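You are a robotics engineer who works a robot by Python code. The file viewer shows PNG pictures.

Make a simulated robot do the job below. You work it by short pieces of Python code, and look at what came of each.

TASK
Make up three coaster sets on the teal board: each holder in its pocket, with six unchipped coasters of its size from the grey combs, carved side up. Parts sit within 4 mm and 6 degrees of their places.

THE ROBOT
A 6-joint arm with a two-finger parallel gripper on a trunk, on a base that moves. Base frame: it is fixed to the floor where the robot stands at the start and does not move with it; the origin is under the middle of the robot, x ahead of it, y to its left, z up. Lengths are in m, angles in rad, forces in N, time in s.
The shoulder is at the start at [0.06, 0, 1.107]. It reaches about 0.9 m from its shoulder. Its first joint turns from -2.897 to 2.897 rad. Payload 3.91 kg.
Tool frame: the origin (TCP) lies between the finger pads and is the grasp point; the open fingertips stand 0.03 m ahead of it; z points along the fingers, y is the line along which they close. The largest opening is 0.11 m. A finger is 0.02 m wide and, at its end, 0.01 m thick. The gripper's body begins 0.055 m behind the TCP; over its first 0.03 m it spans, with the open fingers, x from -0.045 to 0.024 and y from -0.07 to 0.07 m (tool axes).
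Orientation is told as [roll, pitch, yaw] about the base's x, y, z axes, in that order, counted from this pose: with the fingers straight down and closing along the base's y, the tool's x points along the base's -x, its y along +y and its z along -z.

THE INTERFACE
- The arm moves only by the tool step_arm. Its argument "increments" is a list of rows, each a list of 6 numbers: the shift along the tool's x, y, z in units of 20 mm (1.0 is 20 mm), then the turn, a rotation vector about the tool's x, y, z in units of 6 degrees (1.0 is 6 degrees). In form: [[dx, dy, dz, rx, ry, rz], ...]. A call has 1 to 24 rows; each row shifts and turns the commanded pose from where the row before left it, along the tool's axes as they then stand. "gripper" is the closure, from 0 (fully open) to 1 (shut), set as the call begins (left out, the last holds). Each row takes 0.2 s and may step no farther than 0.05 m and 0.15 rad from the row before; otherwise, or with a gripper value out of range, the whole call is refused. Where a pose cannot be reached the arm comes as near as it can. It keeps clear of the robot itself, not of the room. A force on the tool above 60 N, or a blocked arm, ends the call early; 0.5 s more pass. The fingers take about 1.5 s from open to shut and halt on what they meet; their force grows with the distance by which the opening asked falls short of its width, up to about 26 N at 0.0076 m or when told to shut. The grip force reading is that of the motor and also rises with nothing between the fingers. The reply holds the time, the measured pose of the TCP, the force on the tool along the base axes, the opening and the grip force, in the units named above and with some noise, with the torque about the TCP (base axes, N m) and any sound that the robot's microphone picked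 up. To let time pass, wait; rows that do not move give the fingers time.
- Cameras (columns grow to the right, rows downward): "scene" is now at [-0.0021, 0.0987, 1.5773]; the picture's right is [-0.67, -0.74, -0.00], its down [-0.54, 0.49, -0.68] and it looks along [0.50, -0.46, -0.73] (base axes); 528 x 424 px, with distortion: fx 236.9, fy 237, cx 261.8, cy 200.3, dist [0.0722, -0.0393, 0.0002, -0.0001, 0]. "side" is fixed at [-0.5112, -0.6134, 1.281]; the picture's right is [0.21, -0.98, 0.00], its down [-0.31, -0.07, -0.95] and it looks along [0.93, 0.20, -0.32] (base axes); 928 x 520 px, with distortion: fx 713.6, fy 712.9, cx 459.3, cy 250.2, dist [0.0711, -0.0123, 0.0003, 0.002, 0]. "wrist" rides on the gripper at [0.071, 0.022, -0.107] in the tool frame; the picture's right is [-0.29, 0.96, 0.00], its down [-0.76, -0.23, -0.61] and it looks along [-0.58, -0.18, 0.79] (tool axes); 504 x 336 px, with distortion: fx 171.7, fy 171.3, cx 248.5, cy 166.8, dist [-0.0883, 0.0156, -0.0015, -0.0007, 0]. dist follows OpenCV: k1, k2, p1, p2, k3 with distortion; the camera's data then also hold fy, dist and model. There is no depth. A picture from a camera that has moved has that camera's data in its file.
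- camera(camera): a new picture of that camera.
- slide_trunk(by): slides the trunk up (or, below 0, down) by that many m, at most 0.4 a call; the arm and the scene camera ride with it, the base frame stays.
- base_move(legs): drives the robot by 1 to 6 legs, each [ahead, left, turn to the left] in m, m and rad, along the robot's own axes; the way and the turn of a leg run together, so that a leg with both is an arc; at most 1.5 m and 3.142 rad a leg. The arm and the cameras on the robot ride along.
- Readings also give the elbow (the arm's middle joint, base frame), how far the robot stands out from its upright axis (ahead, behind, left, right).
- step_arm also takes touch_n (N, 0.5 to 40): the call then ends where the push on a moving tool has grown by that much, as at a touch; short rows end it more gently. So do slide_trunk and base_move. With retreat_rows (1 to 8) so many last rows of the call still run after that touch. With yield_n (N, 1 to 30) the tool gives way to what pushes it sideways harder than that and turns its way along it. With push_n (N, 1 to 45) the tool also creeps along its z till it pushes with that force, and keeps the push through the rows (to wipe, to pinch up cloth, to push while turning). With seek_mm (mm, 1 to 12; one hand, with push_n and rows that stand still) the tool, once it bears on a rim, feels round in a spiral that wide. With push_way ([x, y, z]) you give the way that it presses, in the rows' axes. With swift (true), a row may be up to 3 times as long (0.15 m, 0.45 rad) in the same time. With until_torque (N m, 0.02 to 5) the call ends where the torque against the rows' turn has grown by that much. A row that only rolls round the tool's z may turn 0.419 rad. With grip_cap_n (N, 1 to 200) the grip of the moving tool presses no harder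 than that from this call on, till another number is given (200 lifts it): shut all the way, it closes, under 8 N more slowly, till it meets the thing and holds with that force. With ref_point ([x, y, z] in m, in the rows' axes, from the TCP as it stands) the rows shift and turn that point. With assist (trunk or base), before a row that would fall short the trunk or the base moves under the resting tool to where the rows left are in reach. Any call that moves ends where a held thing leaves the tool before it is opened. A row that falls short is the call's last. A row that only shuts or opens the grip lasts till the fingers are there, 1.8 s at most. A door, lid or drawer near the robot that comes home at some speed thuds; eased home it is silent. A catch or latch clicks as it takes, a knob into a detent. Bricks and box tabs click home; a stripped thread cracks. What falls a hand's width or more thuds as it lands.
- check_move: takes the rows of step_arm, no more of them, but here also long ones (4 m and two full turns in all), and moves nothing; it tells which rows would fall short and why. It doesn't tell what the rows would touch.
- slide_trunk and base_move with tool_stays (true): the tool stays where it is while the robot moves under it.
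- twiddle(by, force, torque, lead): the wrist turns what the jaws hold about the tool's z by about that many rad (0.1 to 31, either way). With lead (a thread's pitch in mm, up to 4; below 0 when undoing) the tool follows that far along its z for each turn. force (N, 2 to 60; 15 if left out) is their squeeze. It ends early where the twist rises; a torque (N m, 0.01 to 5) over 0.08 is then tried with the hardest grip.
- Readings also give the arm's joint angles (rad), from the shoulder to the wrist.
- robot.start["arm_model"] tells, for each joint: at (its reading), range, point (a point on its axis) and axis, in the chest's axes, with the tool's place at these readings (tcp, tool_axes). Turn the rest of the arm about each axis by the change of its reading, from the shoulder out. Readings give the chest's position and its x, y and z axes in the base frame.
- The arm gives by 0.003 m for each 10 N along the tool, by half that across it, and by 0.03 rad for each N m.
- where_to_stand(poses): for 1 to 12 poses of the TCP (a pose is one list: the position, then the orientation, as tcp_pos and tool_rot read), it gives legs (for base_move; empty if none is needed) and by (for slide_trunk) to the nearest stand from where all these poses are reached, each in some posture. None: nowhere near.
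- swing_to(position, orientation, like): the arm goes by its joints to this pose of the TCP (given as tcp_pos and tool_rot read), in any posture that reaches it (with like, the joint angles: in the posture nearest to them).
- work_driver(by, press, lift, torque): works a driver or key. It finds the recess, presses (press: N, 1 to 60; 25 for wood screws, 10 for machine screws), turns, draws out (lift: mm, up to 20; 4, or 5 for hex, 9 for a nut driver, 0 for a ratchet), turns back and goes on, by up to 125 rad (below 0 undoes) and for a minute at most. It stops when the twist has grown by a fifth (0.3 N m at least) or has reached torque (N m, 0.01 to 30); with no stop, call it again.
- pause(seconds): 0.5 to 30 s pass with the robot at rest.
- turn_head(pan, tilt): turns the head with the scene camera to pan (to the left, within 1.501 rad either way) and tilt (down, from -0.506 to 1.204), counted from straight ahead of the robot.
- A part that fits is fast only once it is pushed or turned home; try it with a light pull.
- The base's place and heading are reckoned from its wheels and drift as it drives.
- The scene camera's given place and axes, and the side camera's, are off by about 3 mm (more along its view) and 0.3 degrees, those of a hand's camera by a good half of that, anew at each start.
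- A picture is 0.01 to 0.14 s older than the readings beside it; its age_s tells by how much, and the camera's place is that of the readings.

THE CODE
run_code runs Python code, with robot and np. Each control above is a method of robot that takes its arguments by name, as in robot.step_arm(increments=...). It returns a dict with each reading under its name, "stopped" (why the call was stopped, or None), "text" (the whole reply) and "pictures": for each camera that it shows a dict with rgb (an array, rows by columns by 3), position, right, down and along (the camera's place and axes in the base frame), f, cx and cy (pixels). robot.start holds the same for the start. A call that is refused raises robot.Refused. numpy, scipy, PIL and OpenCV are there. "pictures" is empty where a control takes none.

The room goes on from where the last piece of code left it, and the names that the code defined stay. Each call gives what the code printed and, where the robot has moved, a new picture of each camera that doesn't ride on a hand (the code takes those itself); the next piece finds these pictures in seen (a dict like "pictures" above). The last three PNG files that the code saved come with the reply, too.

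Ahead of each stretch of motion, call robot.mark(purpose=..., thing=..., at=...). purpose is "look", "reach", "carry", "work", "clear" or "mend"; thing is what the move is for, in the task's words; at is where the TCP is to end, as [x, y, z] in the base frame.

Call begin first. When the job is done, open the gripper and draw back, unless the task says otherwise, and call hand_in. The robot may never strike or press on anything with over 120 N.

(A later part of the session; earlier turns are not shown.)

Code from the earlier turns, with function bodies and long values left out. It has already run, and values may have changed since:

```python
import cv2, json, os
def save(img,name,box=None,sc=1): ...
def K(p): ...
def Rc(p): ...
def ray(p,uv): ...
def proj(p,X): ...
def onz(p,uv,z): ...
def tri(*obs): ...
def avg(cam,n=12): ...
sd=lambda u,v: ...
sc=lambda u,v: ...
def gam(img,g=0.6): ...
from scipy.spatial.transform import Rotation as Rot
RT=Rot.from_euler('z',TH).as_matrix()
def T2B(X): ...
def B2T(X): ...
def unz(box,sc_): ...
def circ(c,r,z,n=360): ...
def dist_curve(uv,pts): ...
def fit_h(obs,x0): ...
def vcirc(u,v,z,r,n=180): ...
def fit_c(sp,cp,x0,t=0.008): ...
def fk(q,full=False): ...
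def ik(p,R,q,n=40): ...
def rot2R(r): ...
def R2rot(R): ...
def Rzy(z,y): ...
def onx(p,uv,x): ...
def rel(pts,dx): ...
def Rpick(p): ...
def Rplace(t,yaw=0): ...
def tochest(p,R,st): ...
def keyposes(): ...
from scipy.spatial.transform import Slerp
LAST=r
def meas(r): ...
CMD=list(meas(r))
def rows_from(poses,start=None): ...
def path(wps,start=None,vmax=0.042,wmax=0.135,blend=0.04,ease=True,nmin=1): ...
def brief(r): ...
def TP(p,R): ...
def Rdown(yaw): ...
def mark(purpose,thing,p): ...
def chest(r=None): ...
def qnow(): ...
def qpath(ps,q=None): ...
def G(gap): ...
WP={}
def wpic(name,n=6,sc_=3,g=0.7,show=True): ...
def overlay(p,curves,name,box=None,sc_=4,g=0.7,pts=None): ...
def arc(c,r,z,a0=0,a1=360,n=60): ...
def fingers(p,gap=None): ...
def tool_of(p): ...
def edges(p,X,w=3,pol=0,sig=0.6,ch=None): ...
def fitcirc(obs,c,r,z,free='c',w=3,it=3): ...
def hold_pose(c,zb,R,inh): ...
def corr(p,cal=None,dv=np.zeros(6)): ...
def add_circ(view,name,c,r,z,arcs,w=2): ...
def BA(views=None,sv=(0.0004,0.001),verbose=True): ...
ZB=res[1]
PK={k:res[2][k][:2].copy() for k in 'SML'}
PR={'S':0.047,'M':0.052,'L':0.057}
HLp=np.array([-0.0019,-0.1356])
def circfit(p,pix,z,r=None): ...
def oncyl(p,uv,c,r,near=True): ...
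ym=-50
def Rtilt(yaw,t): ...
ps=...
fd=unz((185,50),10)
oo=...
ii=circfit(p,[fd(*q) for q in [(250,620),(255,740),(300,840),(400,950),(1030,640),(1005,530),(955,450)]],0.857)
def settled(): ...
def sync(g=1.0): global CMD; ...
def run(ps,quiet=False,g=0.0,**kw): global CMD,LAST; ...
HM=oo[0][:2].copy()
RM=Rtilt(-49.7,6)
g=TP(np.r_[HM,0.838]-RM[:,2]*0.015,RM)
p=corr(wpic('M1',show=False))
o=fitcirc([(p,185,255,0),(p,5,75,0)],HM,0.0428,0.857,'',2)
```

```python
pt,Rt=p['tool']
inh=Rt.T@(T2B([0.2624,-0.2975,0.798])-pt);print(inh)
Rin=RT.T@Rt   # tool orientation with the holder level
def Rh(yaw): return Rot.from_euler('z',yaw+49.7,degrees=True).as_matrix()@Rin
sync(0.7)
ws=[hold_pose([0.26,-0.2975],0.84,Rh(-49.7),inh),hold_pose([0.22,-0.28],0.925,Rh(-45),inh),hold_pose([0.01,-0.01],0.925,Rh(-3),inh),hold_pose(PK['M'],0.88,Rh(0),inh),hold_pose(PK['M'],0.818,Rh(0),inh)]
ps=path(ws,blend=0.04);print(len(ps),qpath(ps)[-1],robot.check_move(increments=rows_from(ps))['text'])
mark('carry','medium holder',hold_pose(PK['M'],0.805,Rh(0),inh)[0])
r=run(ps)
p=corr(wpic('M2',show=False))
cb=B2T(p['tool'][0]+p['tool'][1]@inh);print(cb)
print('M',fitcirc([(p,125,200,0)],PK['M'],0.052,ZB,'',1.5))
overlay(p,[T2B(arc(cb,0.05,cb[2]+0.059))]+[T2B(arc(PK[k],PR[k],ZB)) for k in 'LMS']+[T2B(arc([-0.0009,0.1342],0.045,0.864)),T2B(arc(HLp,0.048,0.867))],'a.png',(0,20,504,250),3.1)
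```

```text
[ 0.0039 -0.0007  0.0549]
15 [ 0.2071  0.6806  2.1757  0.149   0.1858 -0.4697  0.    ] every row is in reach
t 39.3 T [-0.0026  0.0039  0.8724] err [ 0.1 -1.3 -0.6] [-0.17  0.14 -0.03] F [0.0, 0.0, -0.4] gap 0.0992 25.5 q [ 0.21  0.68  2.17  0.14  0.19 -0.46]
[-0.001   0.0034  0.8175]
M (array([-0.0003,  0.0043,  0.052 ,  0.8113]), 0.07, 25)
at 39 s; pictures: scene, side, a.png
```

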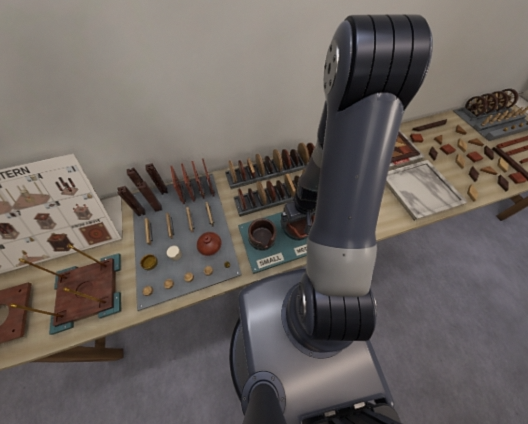

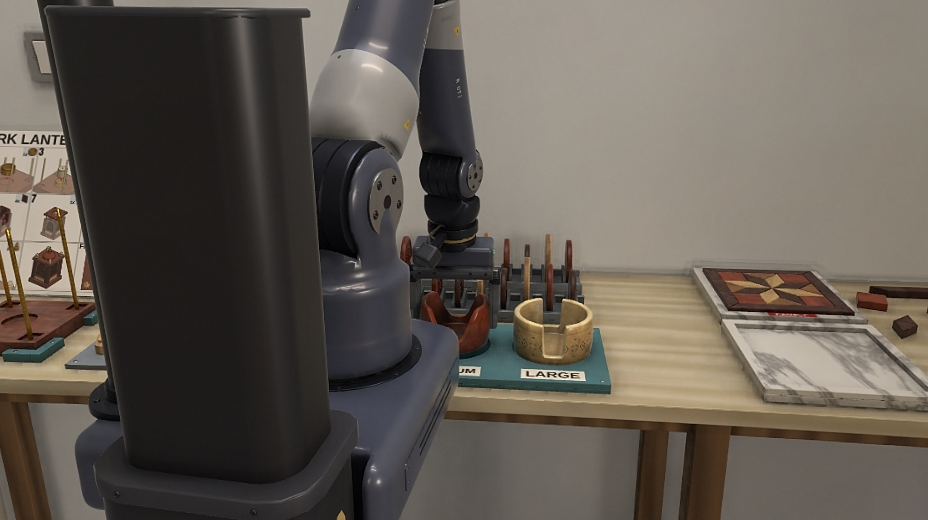

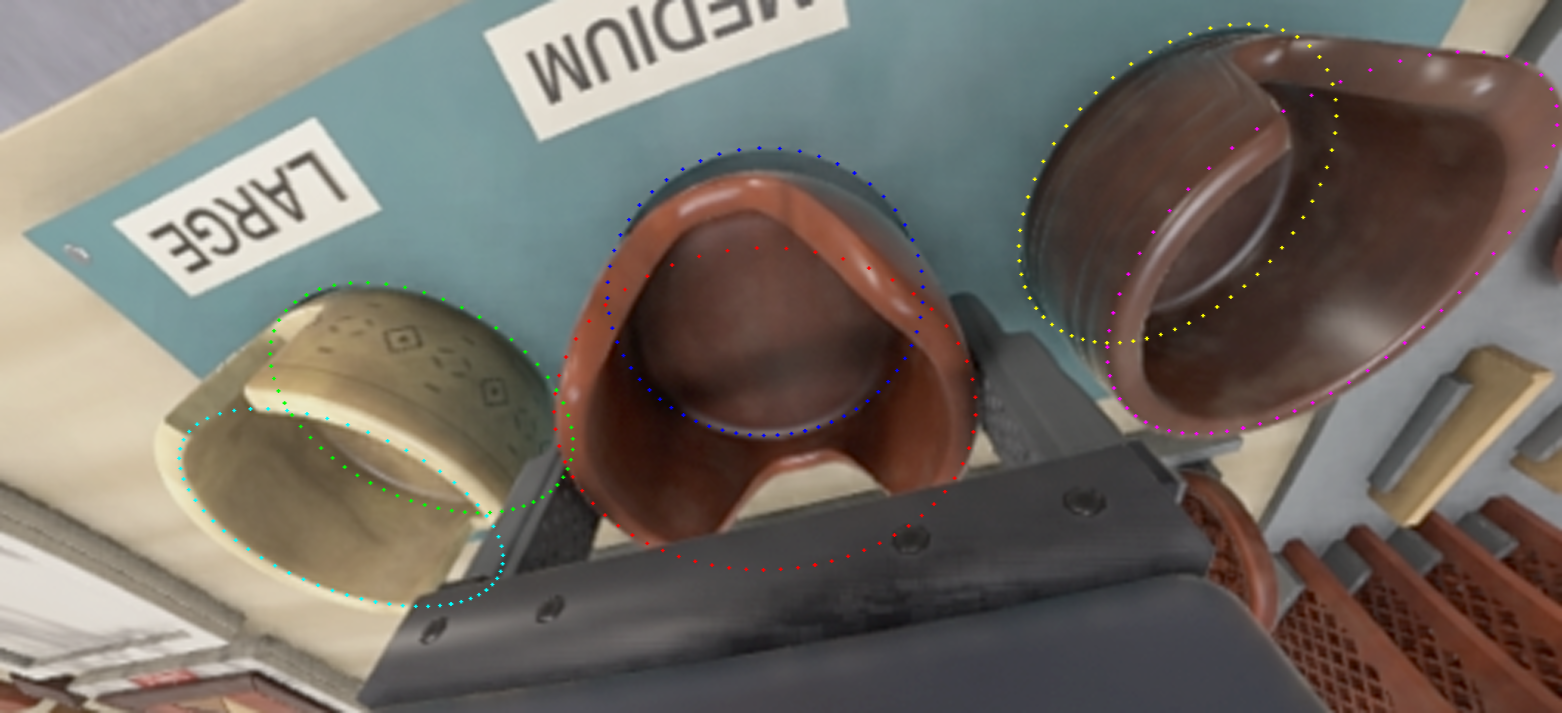

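```python
tgt=CMD[0]+RT@np.array([0.0003,0.0003,-0.0165])
r=run(path([(tgt,CMD[1])],vmax=0.004,ease=False),touch_n=4)
p=corr(wpic('M3',show=False));print('bottom',B2T(p['tool'][0]+p['tool'][1]@inh))
print(fitcirc([(p,202,320,0),(p,40,155,0)],HLp,0.048,0.867,'z',1.2))
overlay(p,[T2B(arc(PK[k],PR[k],ZB)) for k in 'LMS'],'a.png',(0,20,504,250),3.1)
```

```text
t 41.0 T [-0.0018  0.0047  0.8587] err [ 0.6 -0.7 -0. ] [-0.12  0.05  0.03] F [0.0, 0.1, -0.9] gap 0.0992 26.2 q [ 0.21  0.74  2.16  0.18  0.14 -0.51]
  >> ['stopped in row 5: the force on the tool changed by as much as was asked; the commanded pose now lies on the ro']
bottom [0.     0.0033 0.8045]
(array([ 0.0001, -0.1375,  0.048 ,  0.8662]), 0.17, 72)
at 41 s; pictures: scene, side, a.png
```

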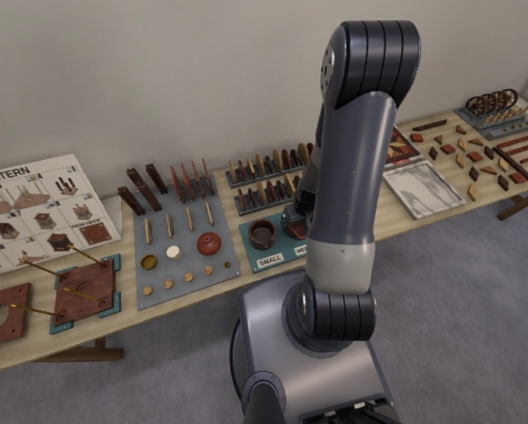

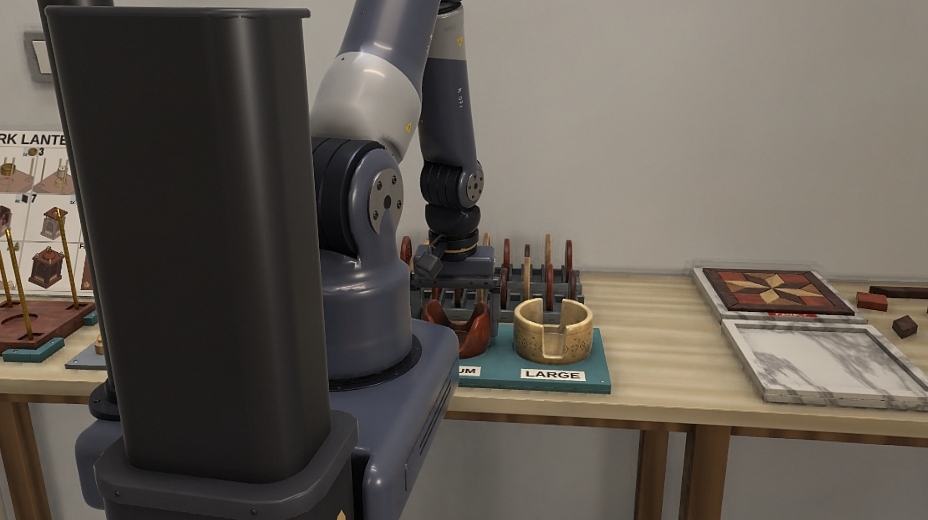

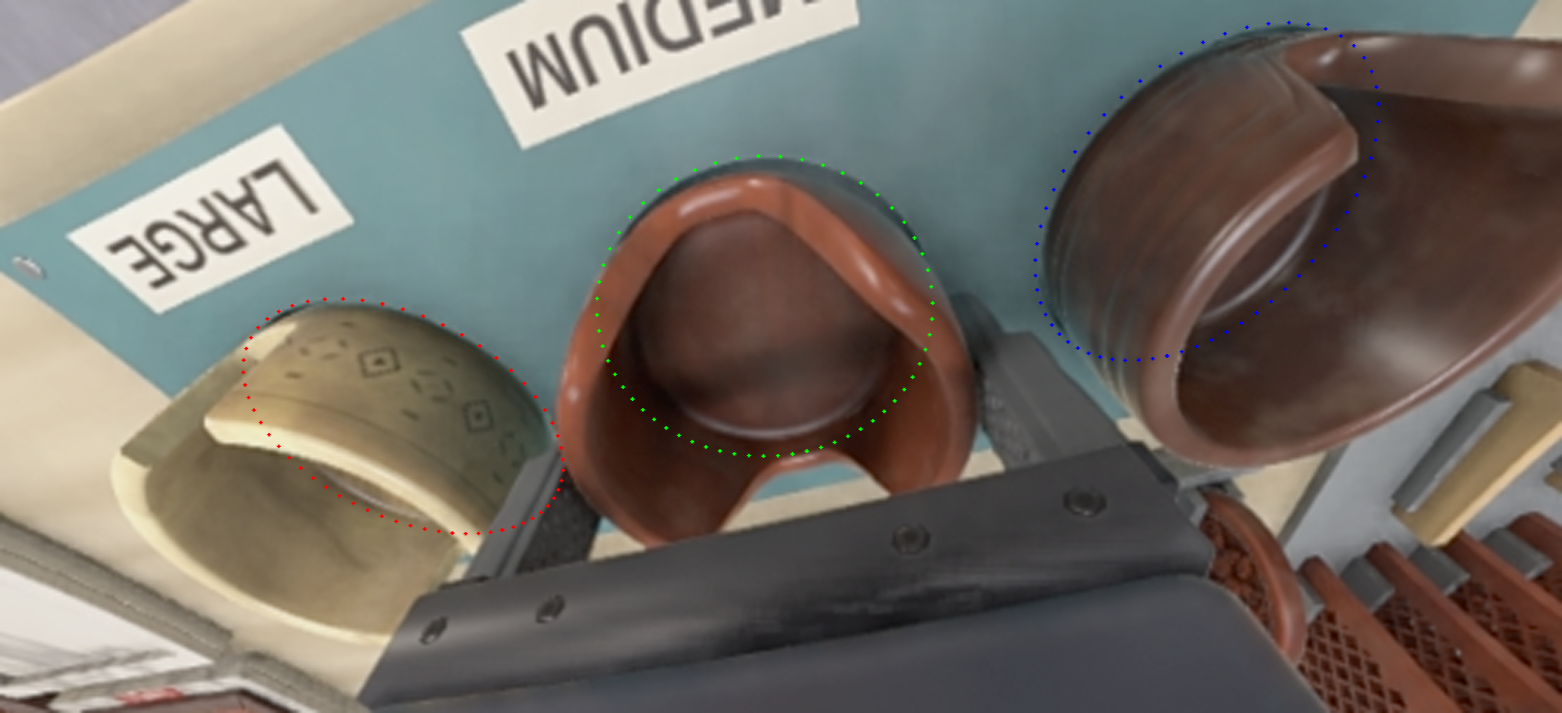

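```python
def Rpick(p): p=np.radians(p);return Rzy([np.cos(p),0,-np.sin(p)],[0,1,0])
def Rplace(t): t=np.radians(t);return Rzy([np.cos(t),0,-np.sin(t)],[0,0,-1])
def jline(a,b,qa,qb_seed,c,Rch,n=24):
    qa,e1=ik(Rch.T@(a[0]-c),Rch.T@a[1],qa,100);qb,e2=ik(Rch.T@(b[0]-c),Rch.T@b[1],qb_seed,100)
    o=[]
    for t in np.linspace(0,1,n+1)[1:]:
        p,R=fk(qa+(qb-qa)*t);o.append((c+Rch@p,Rch@R))
    o[-1]=b;return o,qa,qb,max(e1,e2)
c0,Rch=chest()
for u0,v0,zc in [(-0.505,0.145,1.037),(-0.505,0.145,1.107),(-0.53,0.13,1.107)]:
    c=T2B([u0,v0,zc]);print(u0,v0,zc)
    for nm,(cu,cv,pit),hv in [('F1-S',(0.147,0.16,66),0.134),('B10-M',(0.277,-0.173,58),0.004),('F8-L',(0.147,-0.1,66),-0.136)]:
        Rp=Rpick(pit);g=TP(np.array([cu,cv,0.847])-Rp[:,2]*0.05,Rp);a=(g[0]+RT@[-0.02,0,0.105],g[1])
        Rl=Rplace(22);b=TP(np.array([0,hv,0.90])-Rl[:,2]*0.05,Rl);d=TP(np.array([0,hv,0.828])-Rl[:,2]*0.05,Rl);e=TP(np.array([-0.035,hv,0.835])-Rl[:,2]*0.05,Rl)
        o,qa,qb,er=jline(a,b,[0.2,0.9,1.0,0,0.6,0],[0.3,0.9,2.1,0,-1.1,-1.5],c,Rch,16)
        qg,eg=ik(Rch.T@(g[0]-c),Rch.T@g[1],qa,100);qe,_=ik(Rch.T@(e[0]-c),Rch.T@e[1],qb,100)
        sh=lambda P:(P[0]+c0-c,P[1])
        mid=(CMD[0]+[0.1,0,0.1],CMD[1])
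        txt=robot.check_move(increments=rows_from([mid]+[sh(x) for x in [g,a]+o+[d,e]]))['text']
        print(' ',nm,np.round(qg,2),np.round(qa,2),np.round(qb,2),np.round(qe,2),round(max(er,eg),4),txt[:300])
        if zc<1.1: print(np.round([B2T(x[0]) for x in o[1::3]],3).tolist())
```

```text
-0.505 0.145 1.037
  F1-S [-0.17  0.81  1.43 -0.04  0.49  0.08] [-0.17  0.59  1.42 -0.03  0.71  0.06] [-0.1   0.71  2.36 -0.02 -1.12 -1.57] [-0.1   1.06  2.39 -0.02 -1.49 -1.58] 0.0 every row is in reach
[[0.104, 0.157, 0.967], [0.09, 0.151, 0.931], [0.064, 0.146, 0.908], [0.028, 0.141, 0.9], [-0.015, 0.137, 0.906]]
  B10-M [ 0.37  1.3   0.49  0.33  0.88 -0.64] [ 0.38  1.11  0.53  0.31  1.01 -0.6 ] [ 0.45  0.72  2.24 -0.62 -1.04 -1.46] [ 0.54  0.99  2.27 -0.63 -1.28 -1.65] 0.0 every row is in reach
[[0.209, -0.198, 0.96], [0.166, -0.213, 0.923], [0.117, -0.196, 0.9], [0.064, -0.144, 0.891], [0.002, -0.061, 0.9]]
  F8-L [ 0.33  0.92  1.2   0.3   0.66 -0.65] [ 0.35  0.73  1.19  0.25  0.86 -0.6 ] [ 0.8   0.79  1.94 -1.11 -0.97 -1.17] [ 0.88  0.98  1.96 -1.09 -1.09 -1.37] 0.0 every row is in reach
[[0.085, -0.16, 0.973], [0.052, -0.223, 0.951], [0.026, -0.249, 0.937], [0.003, -0.234, 0.926], [-0.023, -0.184, 0.918]]
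-0.505 0.145 1.107
  F1-S [-0.17  0.95  1.43 -0.05  0.34  0.09] [-0.17  0.7   1.49 -0.04  0.53  0.07] [-0.1   1.02  2.29 -0.02 -1.36 -1.57] [-0.1   1.34  2.25 -0.02 -1.64 -1.58] 0.0 every row is in reach
  B10-M [ 0.37  1.4   0.48  0.36  0.78 -0.68] [ 0.38  1.18  0.61  0.34  0.87 -0.66] [ 0.45  0.99  2.18 -0.56 -1.22 -1.59] [ 0.54  1.26  2.15 -0.61 -1.41 -1.74] 0.0 every row is in reach
  F8-L [ 0.33  1.05  1.2   0.36  0.54 -0.73] [ 0.35  0.82  1.26  0.29  0.7  -0.66] [ 0.8   1.    1.89 -1.02 -1.05 -1.34] [ 0.88  1.2   1.87 -1.03 -1.15 -1.5 ] 0.0 every row is in reach
-0.53 0.13 1.107
  F1-S [-0.19  0.99  1.33 -0.07  0.4   0.13] [-0.2   0.76  1.39 -0.05  0.58  0.11] [-0.17  1.    2.22  0.05 -1.27 -1.57] [-0.18  1.29  2.2   0.05 -1.54 -1.55] 0.0 every row is in reach
  B10-M [ 0.33  1.48  0.33  0.31  0.85 -0.6 ] [ 0.34  1.24  0.49  0.3   0.92 -0.59] [ 0.35  0.99  2.14 -0.47 -1.18 -1.56] [ 0.42  1.25  2.12 -0.51 -1.38 -1.69] 0.0 every row is in reach
  F8-L [ 0.29  1.08  1.13  0.31  0.57 -0.64] [ 0.3   0.86  1.19  0.26  0.72 -0.59] [ 0.72  1.    1.88 -0.94 -1.02 -1.34] [ 0.8   1.2   1.86 -0.95 -1.14 -1.5 ] 0.0 every row is in reach
at 41 s; pictures: scene, side
```

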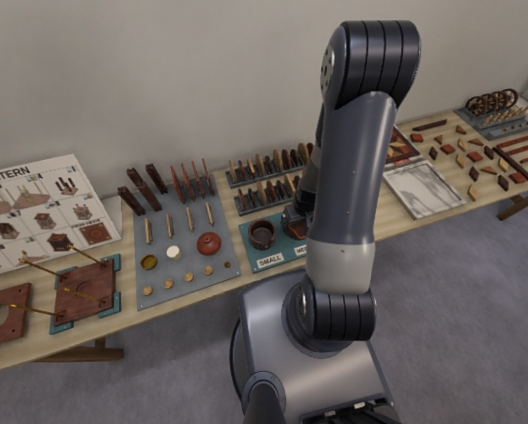

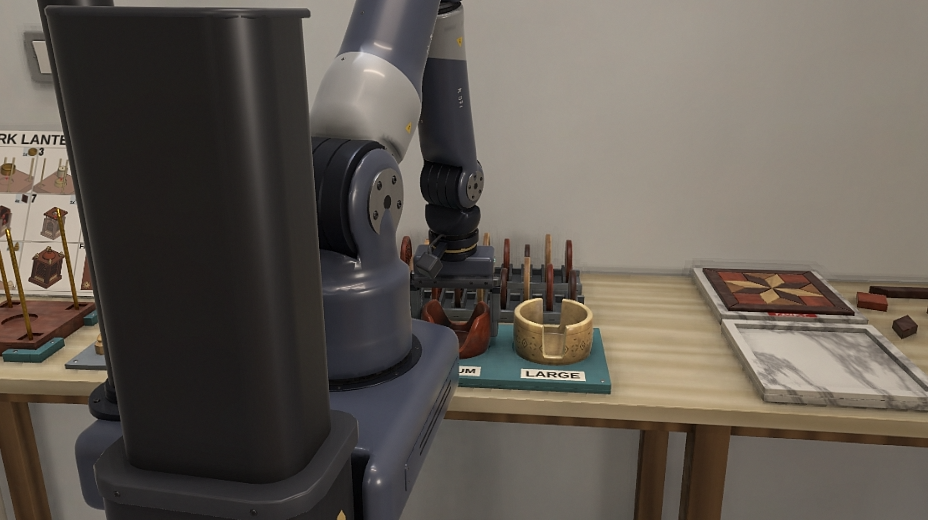

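```python
HC={'S':np.array([-0.0009,0.1342]),'M':np.array([-0.0003,0.0036]),'L':np.array([-0.0012,-0.1360])}
mark('clear','medium holder',T2B([0.04,0.025,0.965]))
r=run([tuple(CMD)],gripper=0.0)
ps=path([(CMD[0]+[0,0,0.075],CMD[1]),TP([0.04,0.025,0.965],Rtilt(0,4))],blend=0.03);print(qpath(ps)[:,4])
r=run(ps)
pA=corr(wpic('A0',show=False))
c=np.array(LAST['chest position']);B=T2B([-0.515,0.135,0]);leg=B[:2]-c[:2];print(leg)
mark('reach','medium coaster',T2B([0.127,0.049,0.893]))
r=robot.base_move(legs=[[float(leg[0]),float(leg[1]),0.0]],tool_stays=True);print(r['text'])
r=robot.slide_trunk(by=-0.08,tool_stays=True);print(r['text']);LAST=r
sync(1.0);print(B2T(CMD[0]),B2T(r['chest position']))
p=corr(wpic('B0'))
C2=avg('scene',6);S2=avg('side',4)
```

```text
t 41.6 T [-0.0012  0.0036  0.8593] err [ 1.3 -1.8  0.6] [-0.11  0.04 -0.01] F [-0.7, 0.4, -0.8] gap 0.1102 0.0 q [ 0.21  0.74  2.16  0.18  0.14 -0.51]
  >> ['mean force: [0.05, -0.14, -0.09]']
[0.2285 0.3858 0.5457 0.6139]
t 43.0 T [0.0395 0.022  0.9645] err [-0.5 -3.  -0.5] [0.02 0.1  0.25] F [-0.5, 0.4, -0.3] gap 0.1102 0.1 q [ 0.1   0.44  2.02  0.03  0.62 -0.26]
[-0.1755  0.0107]
t: 47.0
tcp_pos: [0.4579, -0.374, 0.9638]
tool_rot: [0.001, -0.068, 0.128]
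wrist_force: [-0.1, 0.7, 0.6]
ft_torque: [-0.01, 0.0, 0.0]
finger_gap: 0.1102
gripper_force: 0.0
joint angles: [0.089, 0.777, 0.0, 1.405, 0.021, 0.892, -0.23]
elbow: [0.1859, -0.3525, 1.3879]
trunk travel left (down, up): [-0.547, 0.043]
robot x, y, heading: [-0.1033, -0.3354, 0.006]
stands out: [0.608, 0.296, 0.296, 0.296]
chest position: [-0.1059, -0.334, 1.1066]
chest axes: [[1.0, 0.0012, -0.001], [-0.0012, 1.0, -0.0002], [0.001, 0.0002, 1.0]]
head pan, tilt: [-0.202, 1.0]
t: 48.8
tcp_pos: [0.4582, -0.3738, 0.9641]
tool_rot: [0.001, -0.068, 0.128]
wrist_force: [-0.2, -0.8, 0.2]
ft_torque: [-0.03, 0.0, -0.01]
finger_gap: 0.1102
gripper_force: 0.0
joint angles: [0.089, 0.656, 0.0, 1.34, 0.019, 1.077, -0.225]
elbow: [0.1483, -0.3497, 1.338]
trunk travel left (down, up): [-0.467, 0.123]
robot x, y, heading: [-0.1031, -0.3354, 0.006]
stands out: [0.608, 0.296, 0.296, 0.296]
chest position: [-0.1057, -0.3323, 1.029]
chest axes: [[1.0, 0.0012, -0.0009], [-0.0012, 1.0, -0.0003], [0.0009, 0.0003, 1.0]]
head pan, tilt: [-0.202, 1.0]
[0.0398 0.024  0.9653] [-0.516   0.1349  1.029 ]
at 49 s; pictures: scene, side, w_B0.png
```

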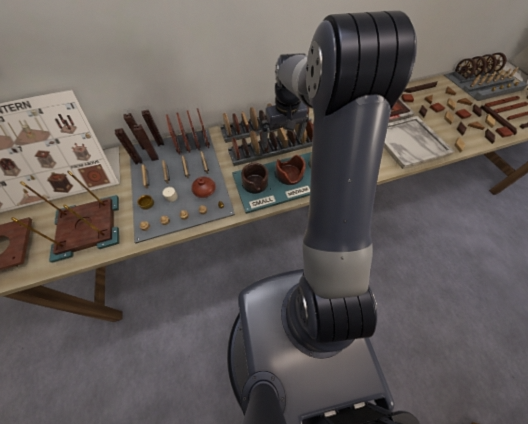

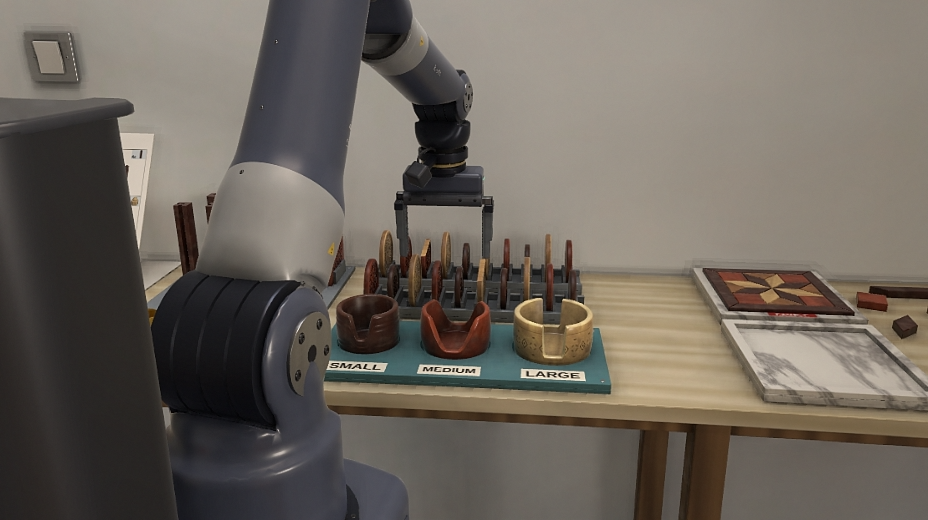

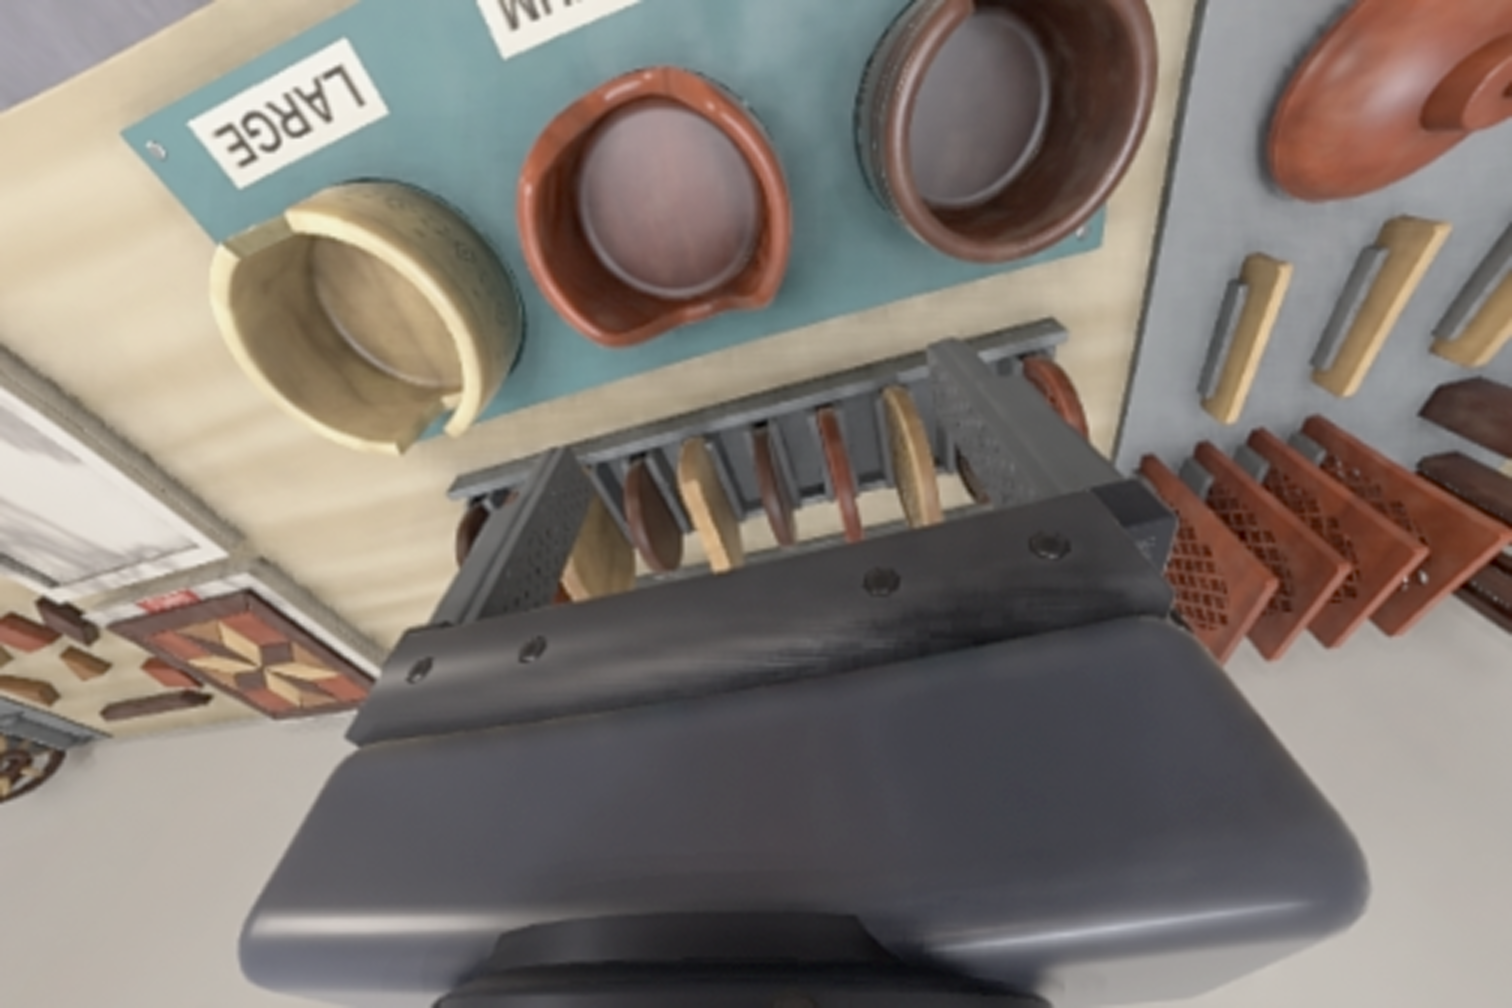

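```python
def fit_all(p,c0=None):
    o={}
    o['L']=fitcirc([(p,202,335,0),(p,25,155,0)],HC['L'],0.048,0.867,'',1.8)
    o['M']=fitcirc([(p,235,305,0),(p,55,125,0)],HC['M'],0.05,0.864,'',1.8)
    o['S']=fitcirc([(p,-20,100,0)],HC['S'],0.045,0.864,'',1.8)
    return o
for nm in ('A0','B0'):
    q=corr(WP[nm]);print(nm,B2T(q['tool'][0]))
    for k,v in fit_all(q).items():print('  ',k,v)
# image shift between the two views
a=cv2.cvtColor(WP['A0']['rgb'],cv2.COLOR_RGB2GRAY);b=cv2.cvtColor(WP['B0']['rgb'],cv2.COLOR_RGB2GRAY)
pts=np.array([(52,50),(41,44),(64,41),(115,14),(128,37),(80,62),(360,78),(367,81),(352,107),(150,163),(134,150),(96,71),(418,85),(483,75),(80,197)],np.float32)
pa,st,er=cv2.calcOpticalFlowPyrLK(b,a,pts,None,winSize=(11,11),maxLevel=1)
zs=np.array([.811]*8+[.815,.815,.867,.867,.83,.83,.81])
d=np.array([B2T(onz(corr(WP['B0']),x,z))-B2T(onz(corr(WP['A0']),y,z)) for x,y,z in zip(pts,pa,zs)])
print(np.round(np.c_[[B2T(onz(corr(WP['B0']),x,z))[:2] for x,z in zip(pts,zs)],d[:,:2]*1000],3))
save(gam(S2['rgb'],0.55),'a.png',(330,285,500,370),9)
overlay(corr(WP['B0']),[T2B(vcirc(0.147,0.161-0.0372*i+s,0.806+R_,R_,50)) for i,R_ in enumerate([.039,.034,.044,.039,.034,.044,.034,.044,.039,.034]) for s in (-0.004,0.004)],'b.png',(140,95,380,215),6.5)
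```

```text
A0 [0.0404 0.024  0.9652]
   L (array([-0.0006, -0.1368,  0.048 ,  0.867 ]), 0.13, 87)
   M (array([-0.0011,  0.0037,  0.05  ,  0.864 ]), 0.27, 35)
   S (array([-0.0004,  0.1351,  0.045 ,  0.864 ]), 0.1, 40)
B0 [0.0386 0.025  0.9641]
   L (array([-0.0023, -0.1346,  0.048 ,  0.867 ]), 0.38, 87)
   M (array([0.0017, 0.0031, 0.05  , 0.864 ]), 0.67, 30)
   S (array([-0.0019,  0.1357,  0.045 ,  0.864 ]), 0.11, 40)
[[-0.096 -0.2   -1.365  2.048]
 [-0.105 -0.207 -1.267  2.278]
 [-0.098 -0.175 -1.23   2.278]
 [-0.097 -0.093 -1.123  1.696]
 [-0.074 -0.093 -1.434  1.634]
 [-0.073 -0.176 -1.464  2.379]
 [ 0.061  0.189 -1.324  0.241]
 [ 0.068  0.2   -1.41   0.654]
 [ 0.101  0.178 -1.875 -0.088]
 [ 0.106 -0.189 -2.262  1.765]
 [ 0.048 -0.148 -1.956  2.202]
 [-0.053 -0.117 -1.34   2.183]
 [ 0.084  0.265 -1.238  0.196]
 [ 0.094  0.355 -1.45   0.3  ]
 [ 0.148 -0.445 -3.157  4.122]]
at 49 s; pictures: a.png, b.png
```

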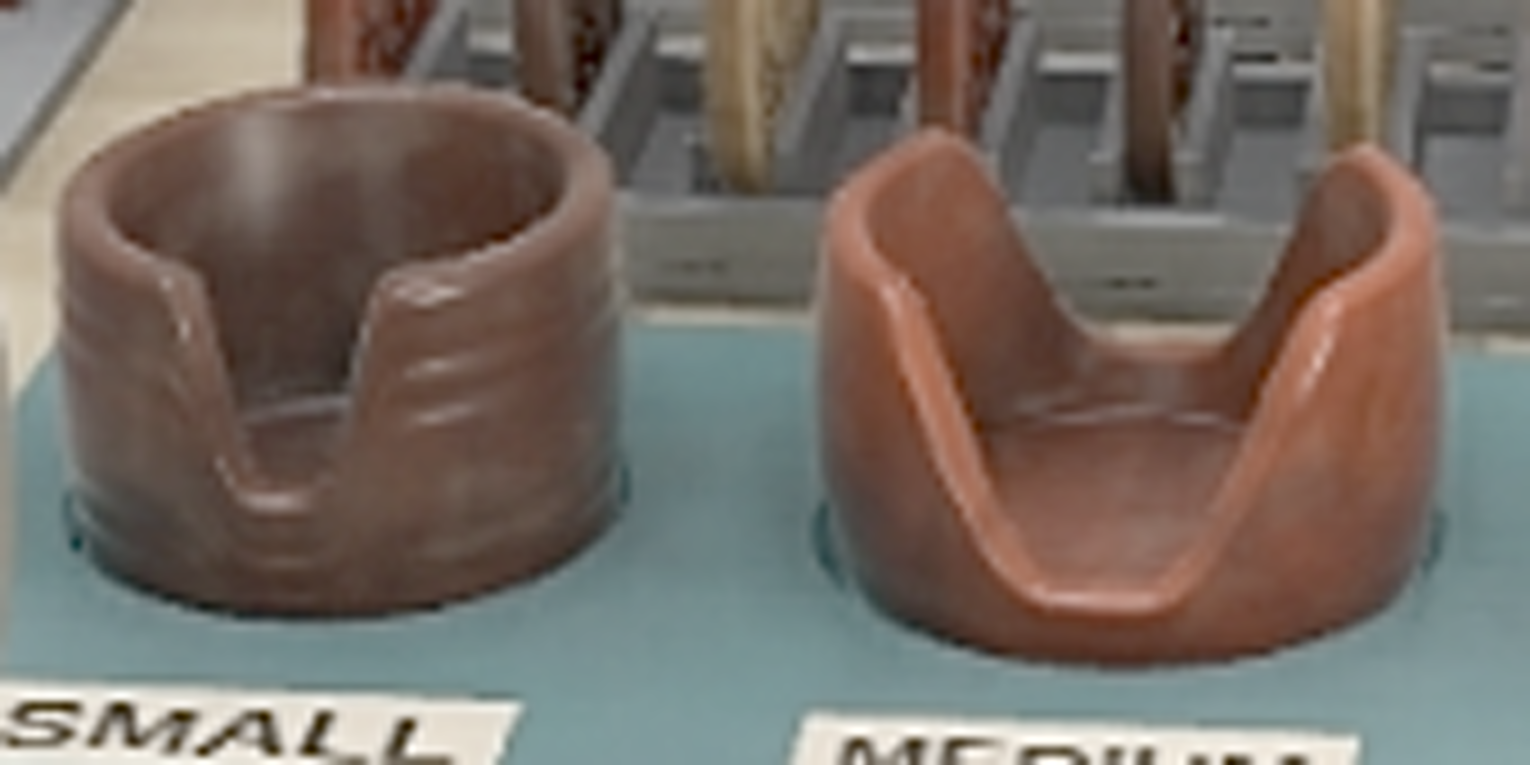

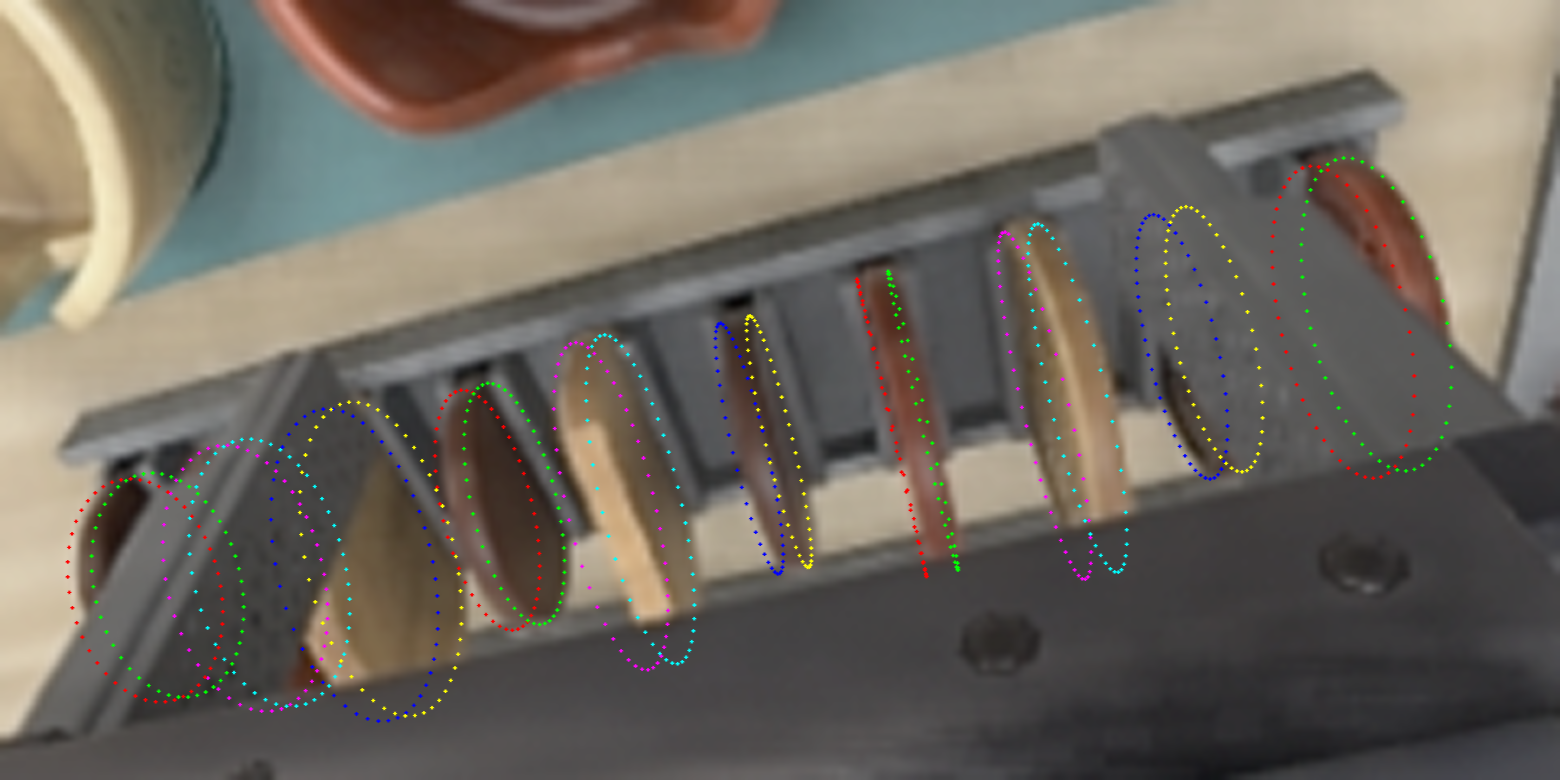

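```python
import time
f2=unz((330,285),9)
cS=np.array([0.002,0.1305]);cM=np.array([0.003,0.0])
print('S notch');[print(oncyl(S2,f2(*q),cS,rr)) for q,rr in [((205,290),.038),((232,410),.038),((252,475),.038),((290,490),.038),((372,300),.045),((352,410),.045),((330,475),.045),((285,512),.045)]]
print('S floor',oncyl(S2,f2(310,400),cS,0.036,False),'M floor',oncyl(S2,f2(1130,412),cM,0.041,False))
print('M notch');[print(oncyl(S2,f2(*q),cM,rr)) for q,rr in [((1045,588),.043),((1110,590),.043),((1170,585),.043),((1000,500),.043),((1225,500),.043),((1110,615),.05)]]
cL=np.array([0.003,-0.1403]);f3=unz((490,270),9)
HC={'S':np.array([-0.002,0.1355]),'M':np.array([-0.002,0.005]),'L':np.array([-0.0022,-0.1348])}
RAD={'S':0.035,'M':0.040,'L':0.045};ZF=0.8055
KIND=dict(zip(['F%d'%i for i in range(1,11)]+['B%d'%i for i in range(1,11)],'MSLMSLSLMS'+'LMMLSLMSLM'))
CO={k:np.array([0.147 if k[0]=='F' else 0.277,0.1612-0.0371*(int(k[1:])-1),ZF+RAD[KIND[k]]]) for k in KIND}
DEP=0.018
def pick_pose(k,back=0.0,c=None):
    R=Rpick(66 if k[0]=='F' else 58);c=CO[k] if c is None else c
    return TP(c-R[:,2]*(RAD[KIND[k]]-DEP+0.03+back),R)
k='F4'
mark('reach','medium coaster',pick_pose(k)[0])
ps=path([pick_pose(k,0.06),pick_pose(k,0.038)],blend=0.02,vmax=0.035);print(len(ps))
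r=run(ps,gripper=G(0.028))
for i in range(6): print(np.round((settled()[0]-CMD[0])@RT*1000,1),end=' ')
p=corr(wpic('F4a'))
def codraw(k,c=None):
    c=CO[k] if c is None else c
    return T2B(np.r_[vcirc(c[0],c[1]-0.004,c[2],RAD[KIND[k]],60),vcirc(c[0],c[1]+0.004,c[2],RAD[KIND[k]],60)])
overlay(p,[codraw(x) for x in ('F3','F4','F5')],'a.png',(170,70,340,200),8)
```

```text
S notch
[ -0.0333   0.1446   0.8619 158.1723]
[ -0.0345   0.1409   0.8418 164.1191]
[ -0.0353   0.138    0.8308 168.6448]
[ -0.036    0.1317   0.8288 178.1446]
[  -0.0406    0.116     0.8646 -161.2542]
[  -0.0417    0.1197    0.846  -166.172 ]
[  -0.0425    0.1236    0.8349 -171.1318]
[ -0.043    0.131    0.8283 179.4009]
S floor [ 0.0349  0.145   0.811  23.7994] M floor [0.0437 0.0045 0.8106 6.3562]
M notch
[ -0.0388   0.0099   0.8184 166.6538]
[  -0.04     -0.0006    0.8191 -179.265 ]
[  -0.0388   -0.01      0.8199 -166.5867]
[ -0.0364   0.0173   0.8322 156.3034]
[  -0.0359   -0.0184    0.8336 -154.6308]
[  -0.047    -0.0013    0.8183 -178.558 ]
5
t 50.4 T [0.11   0.0499 0.927 ] err [-0.4  0.  -0.7] [-0.01  0.04  0.19] F [0.7, -0.2, 0.0] gap 0.0282 0.0 q [ 0.04  0.73  1.4   0.12  0.59 -0.25]
[-0.4  0.  -0.7] [-0.4  0.  -0.7] [-0.4  0.  -0.7] [-0.4  0.  -0.7] [-0.4  0.  -0.7] [-0.4  0.  -0.7]
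at 50 s; pictures: scene, side, w_F4a.png, a.png
```

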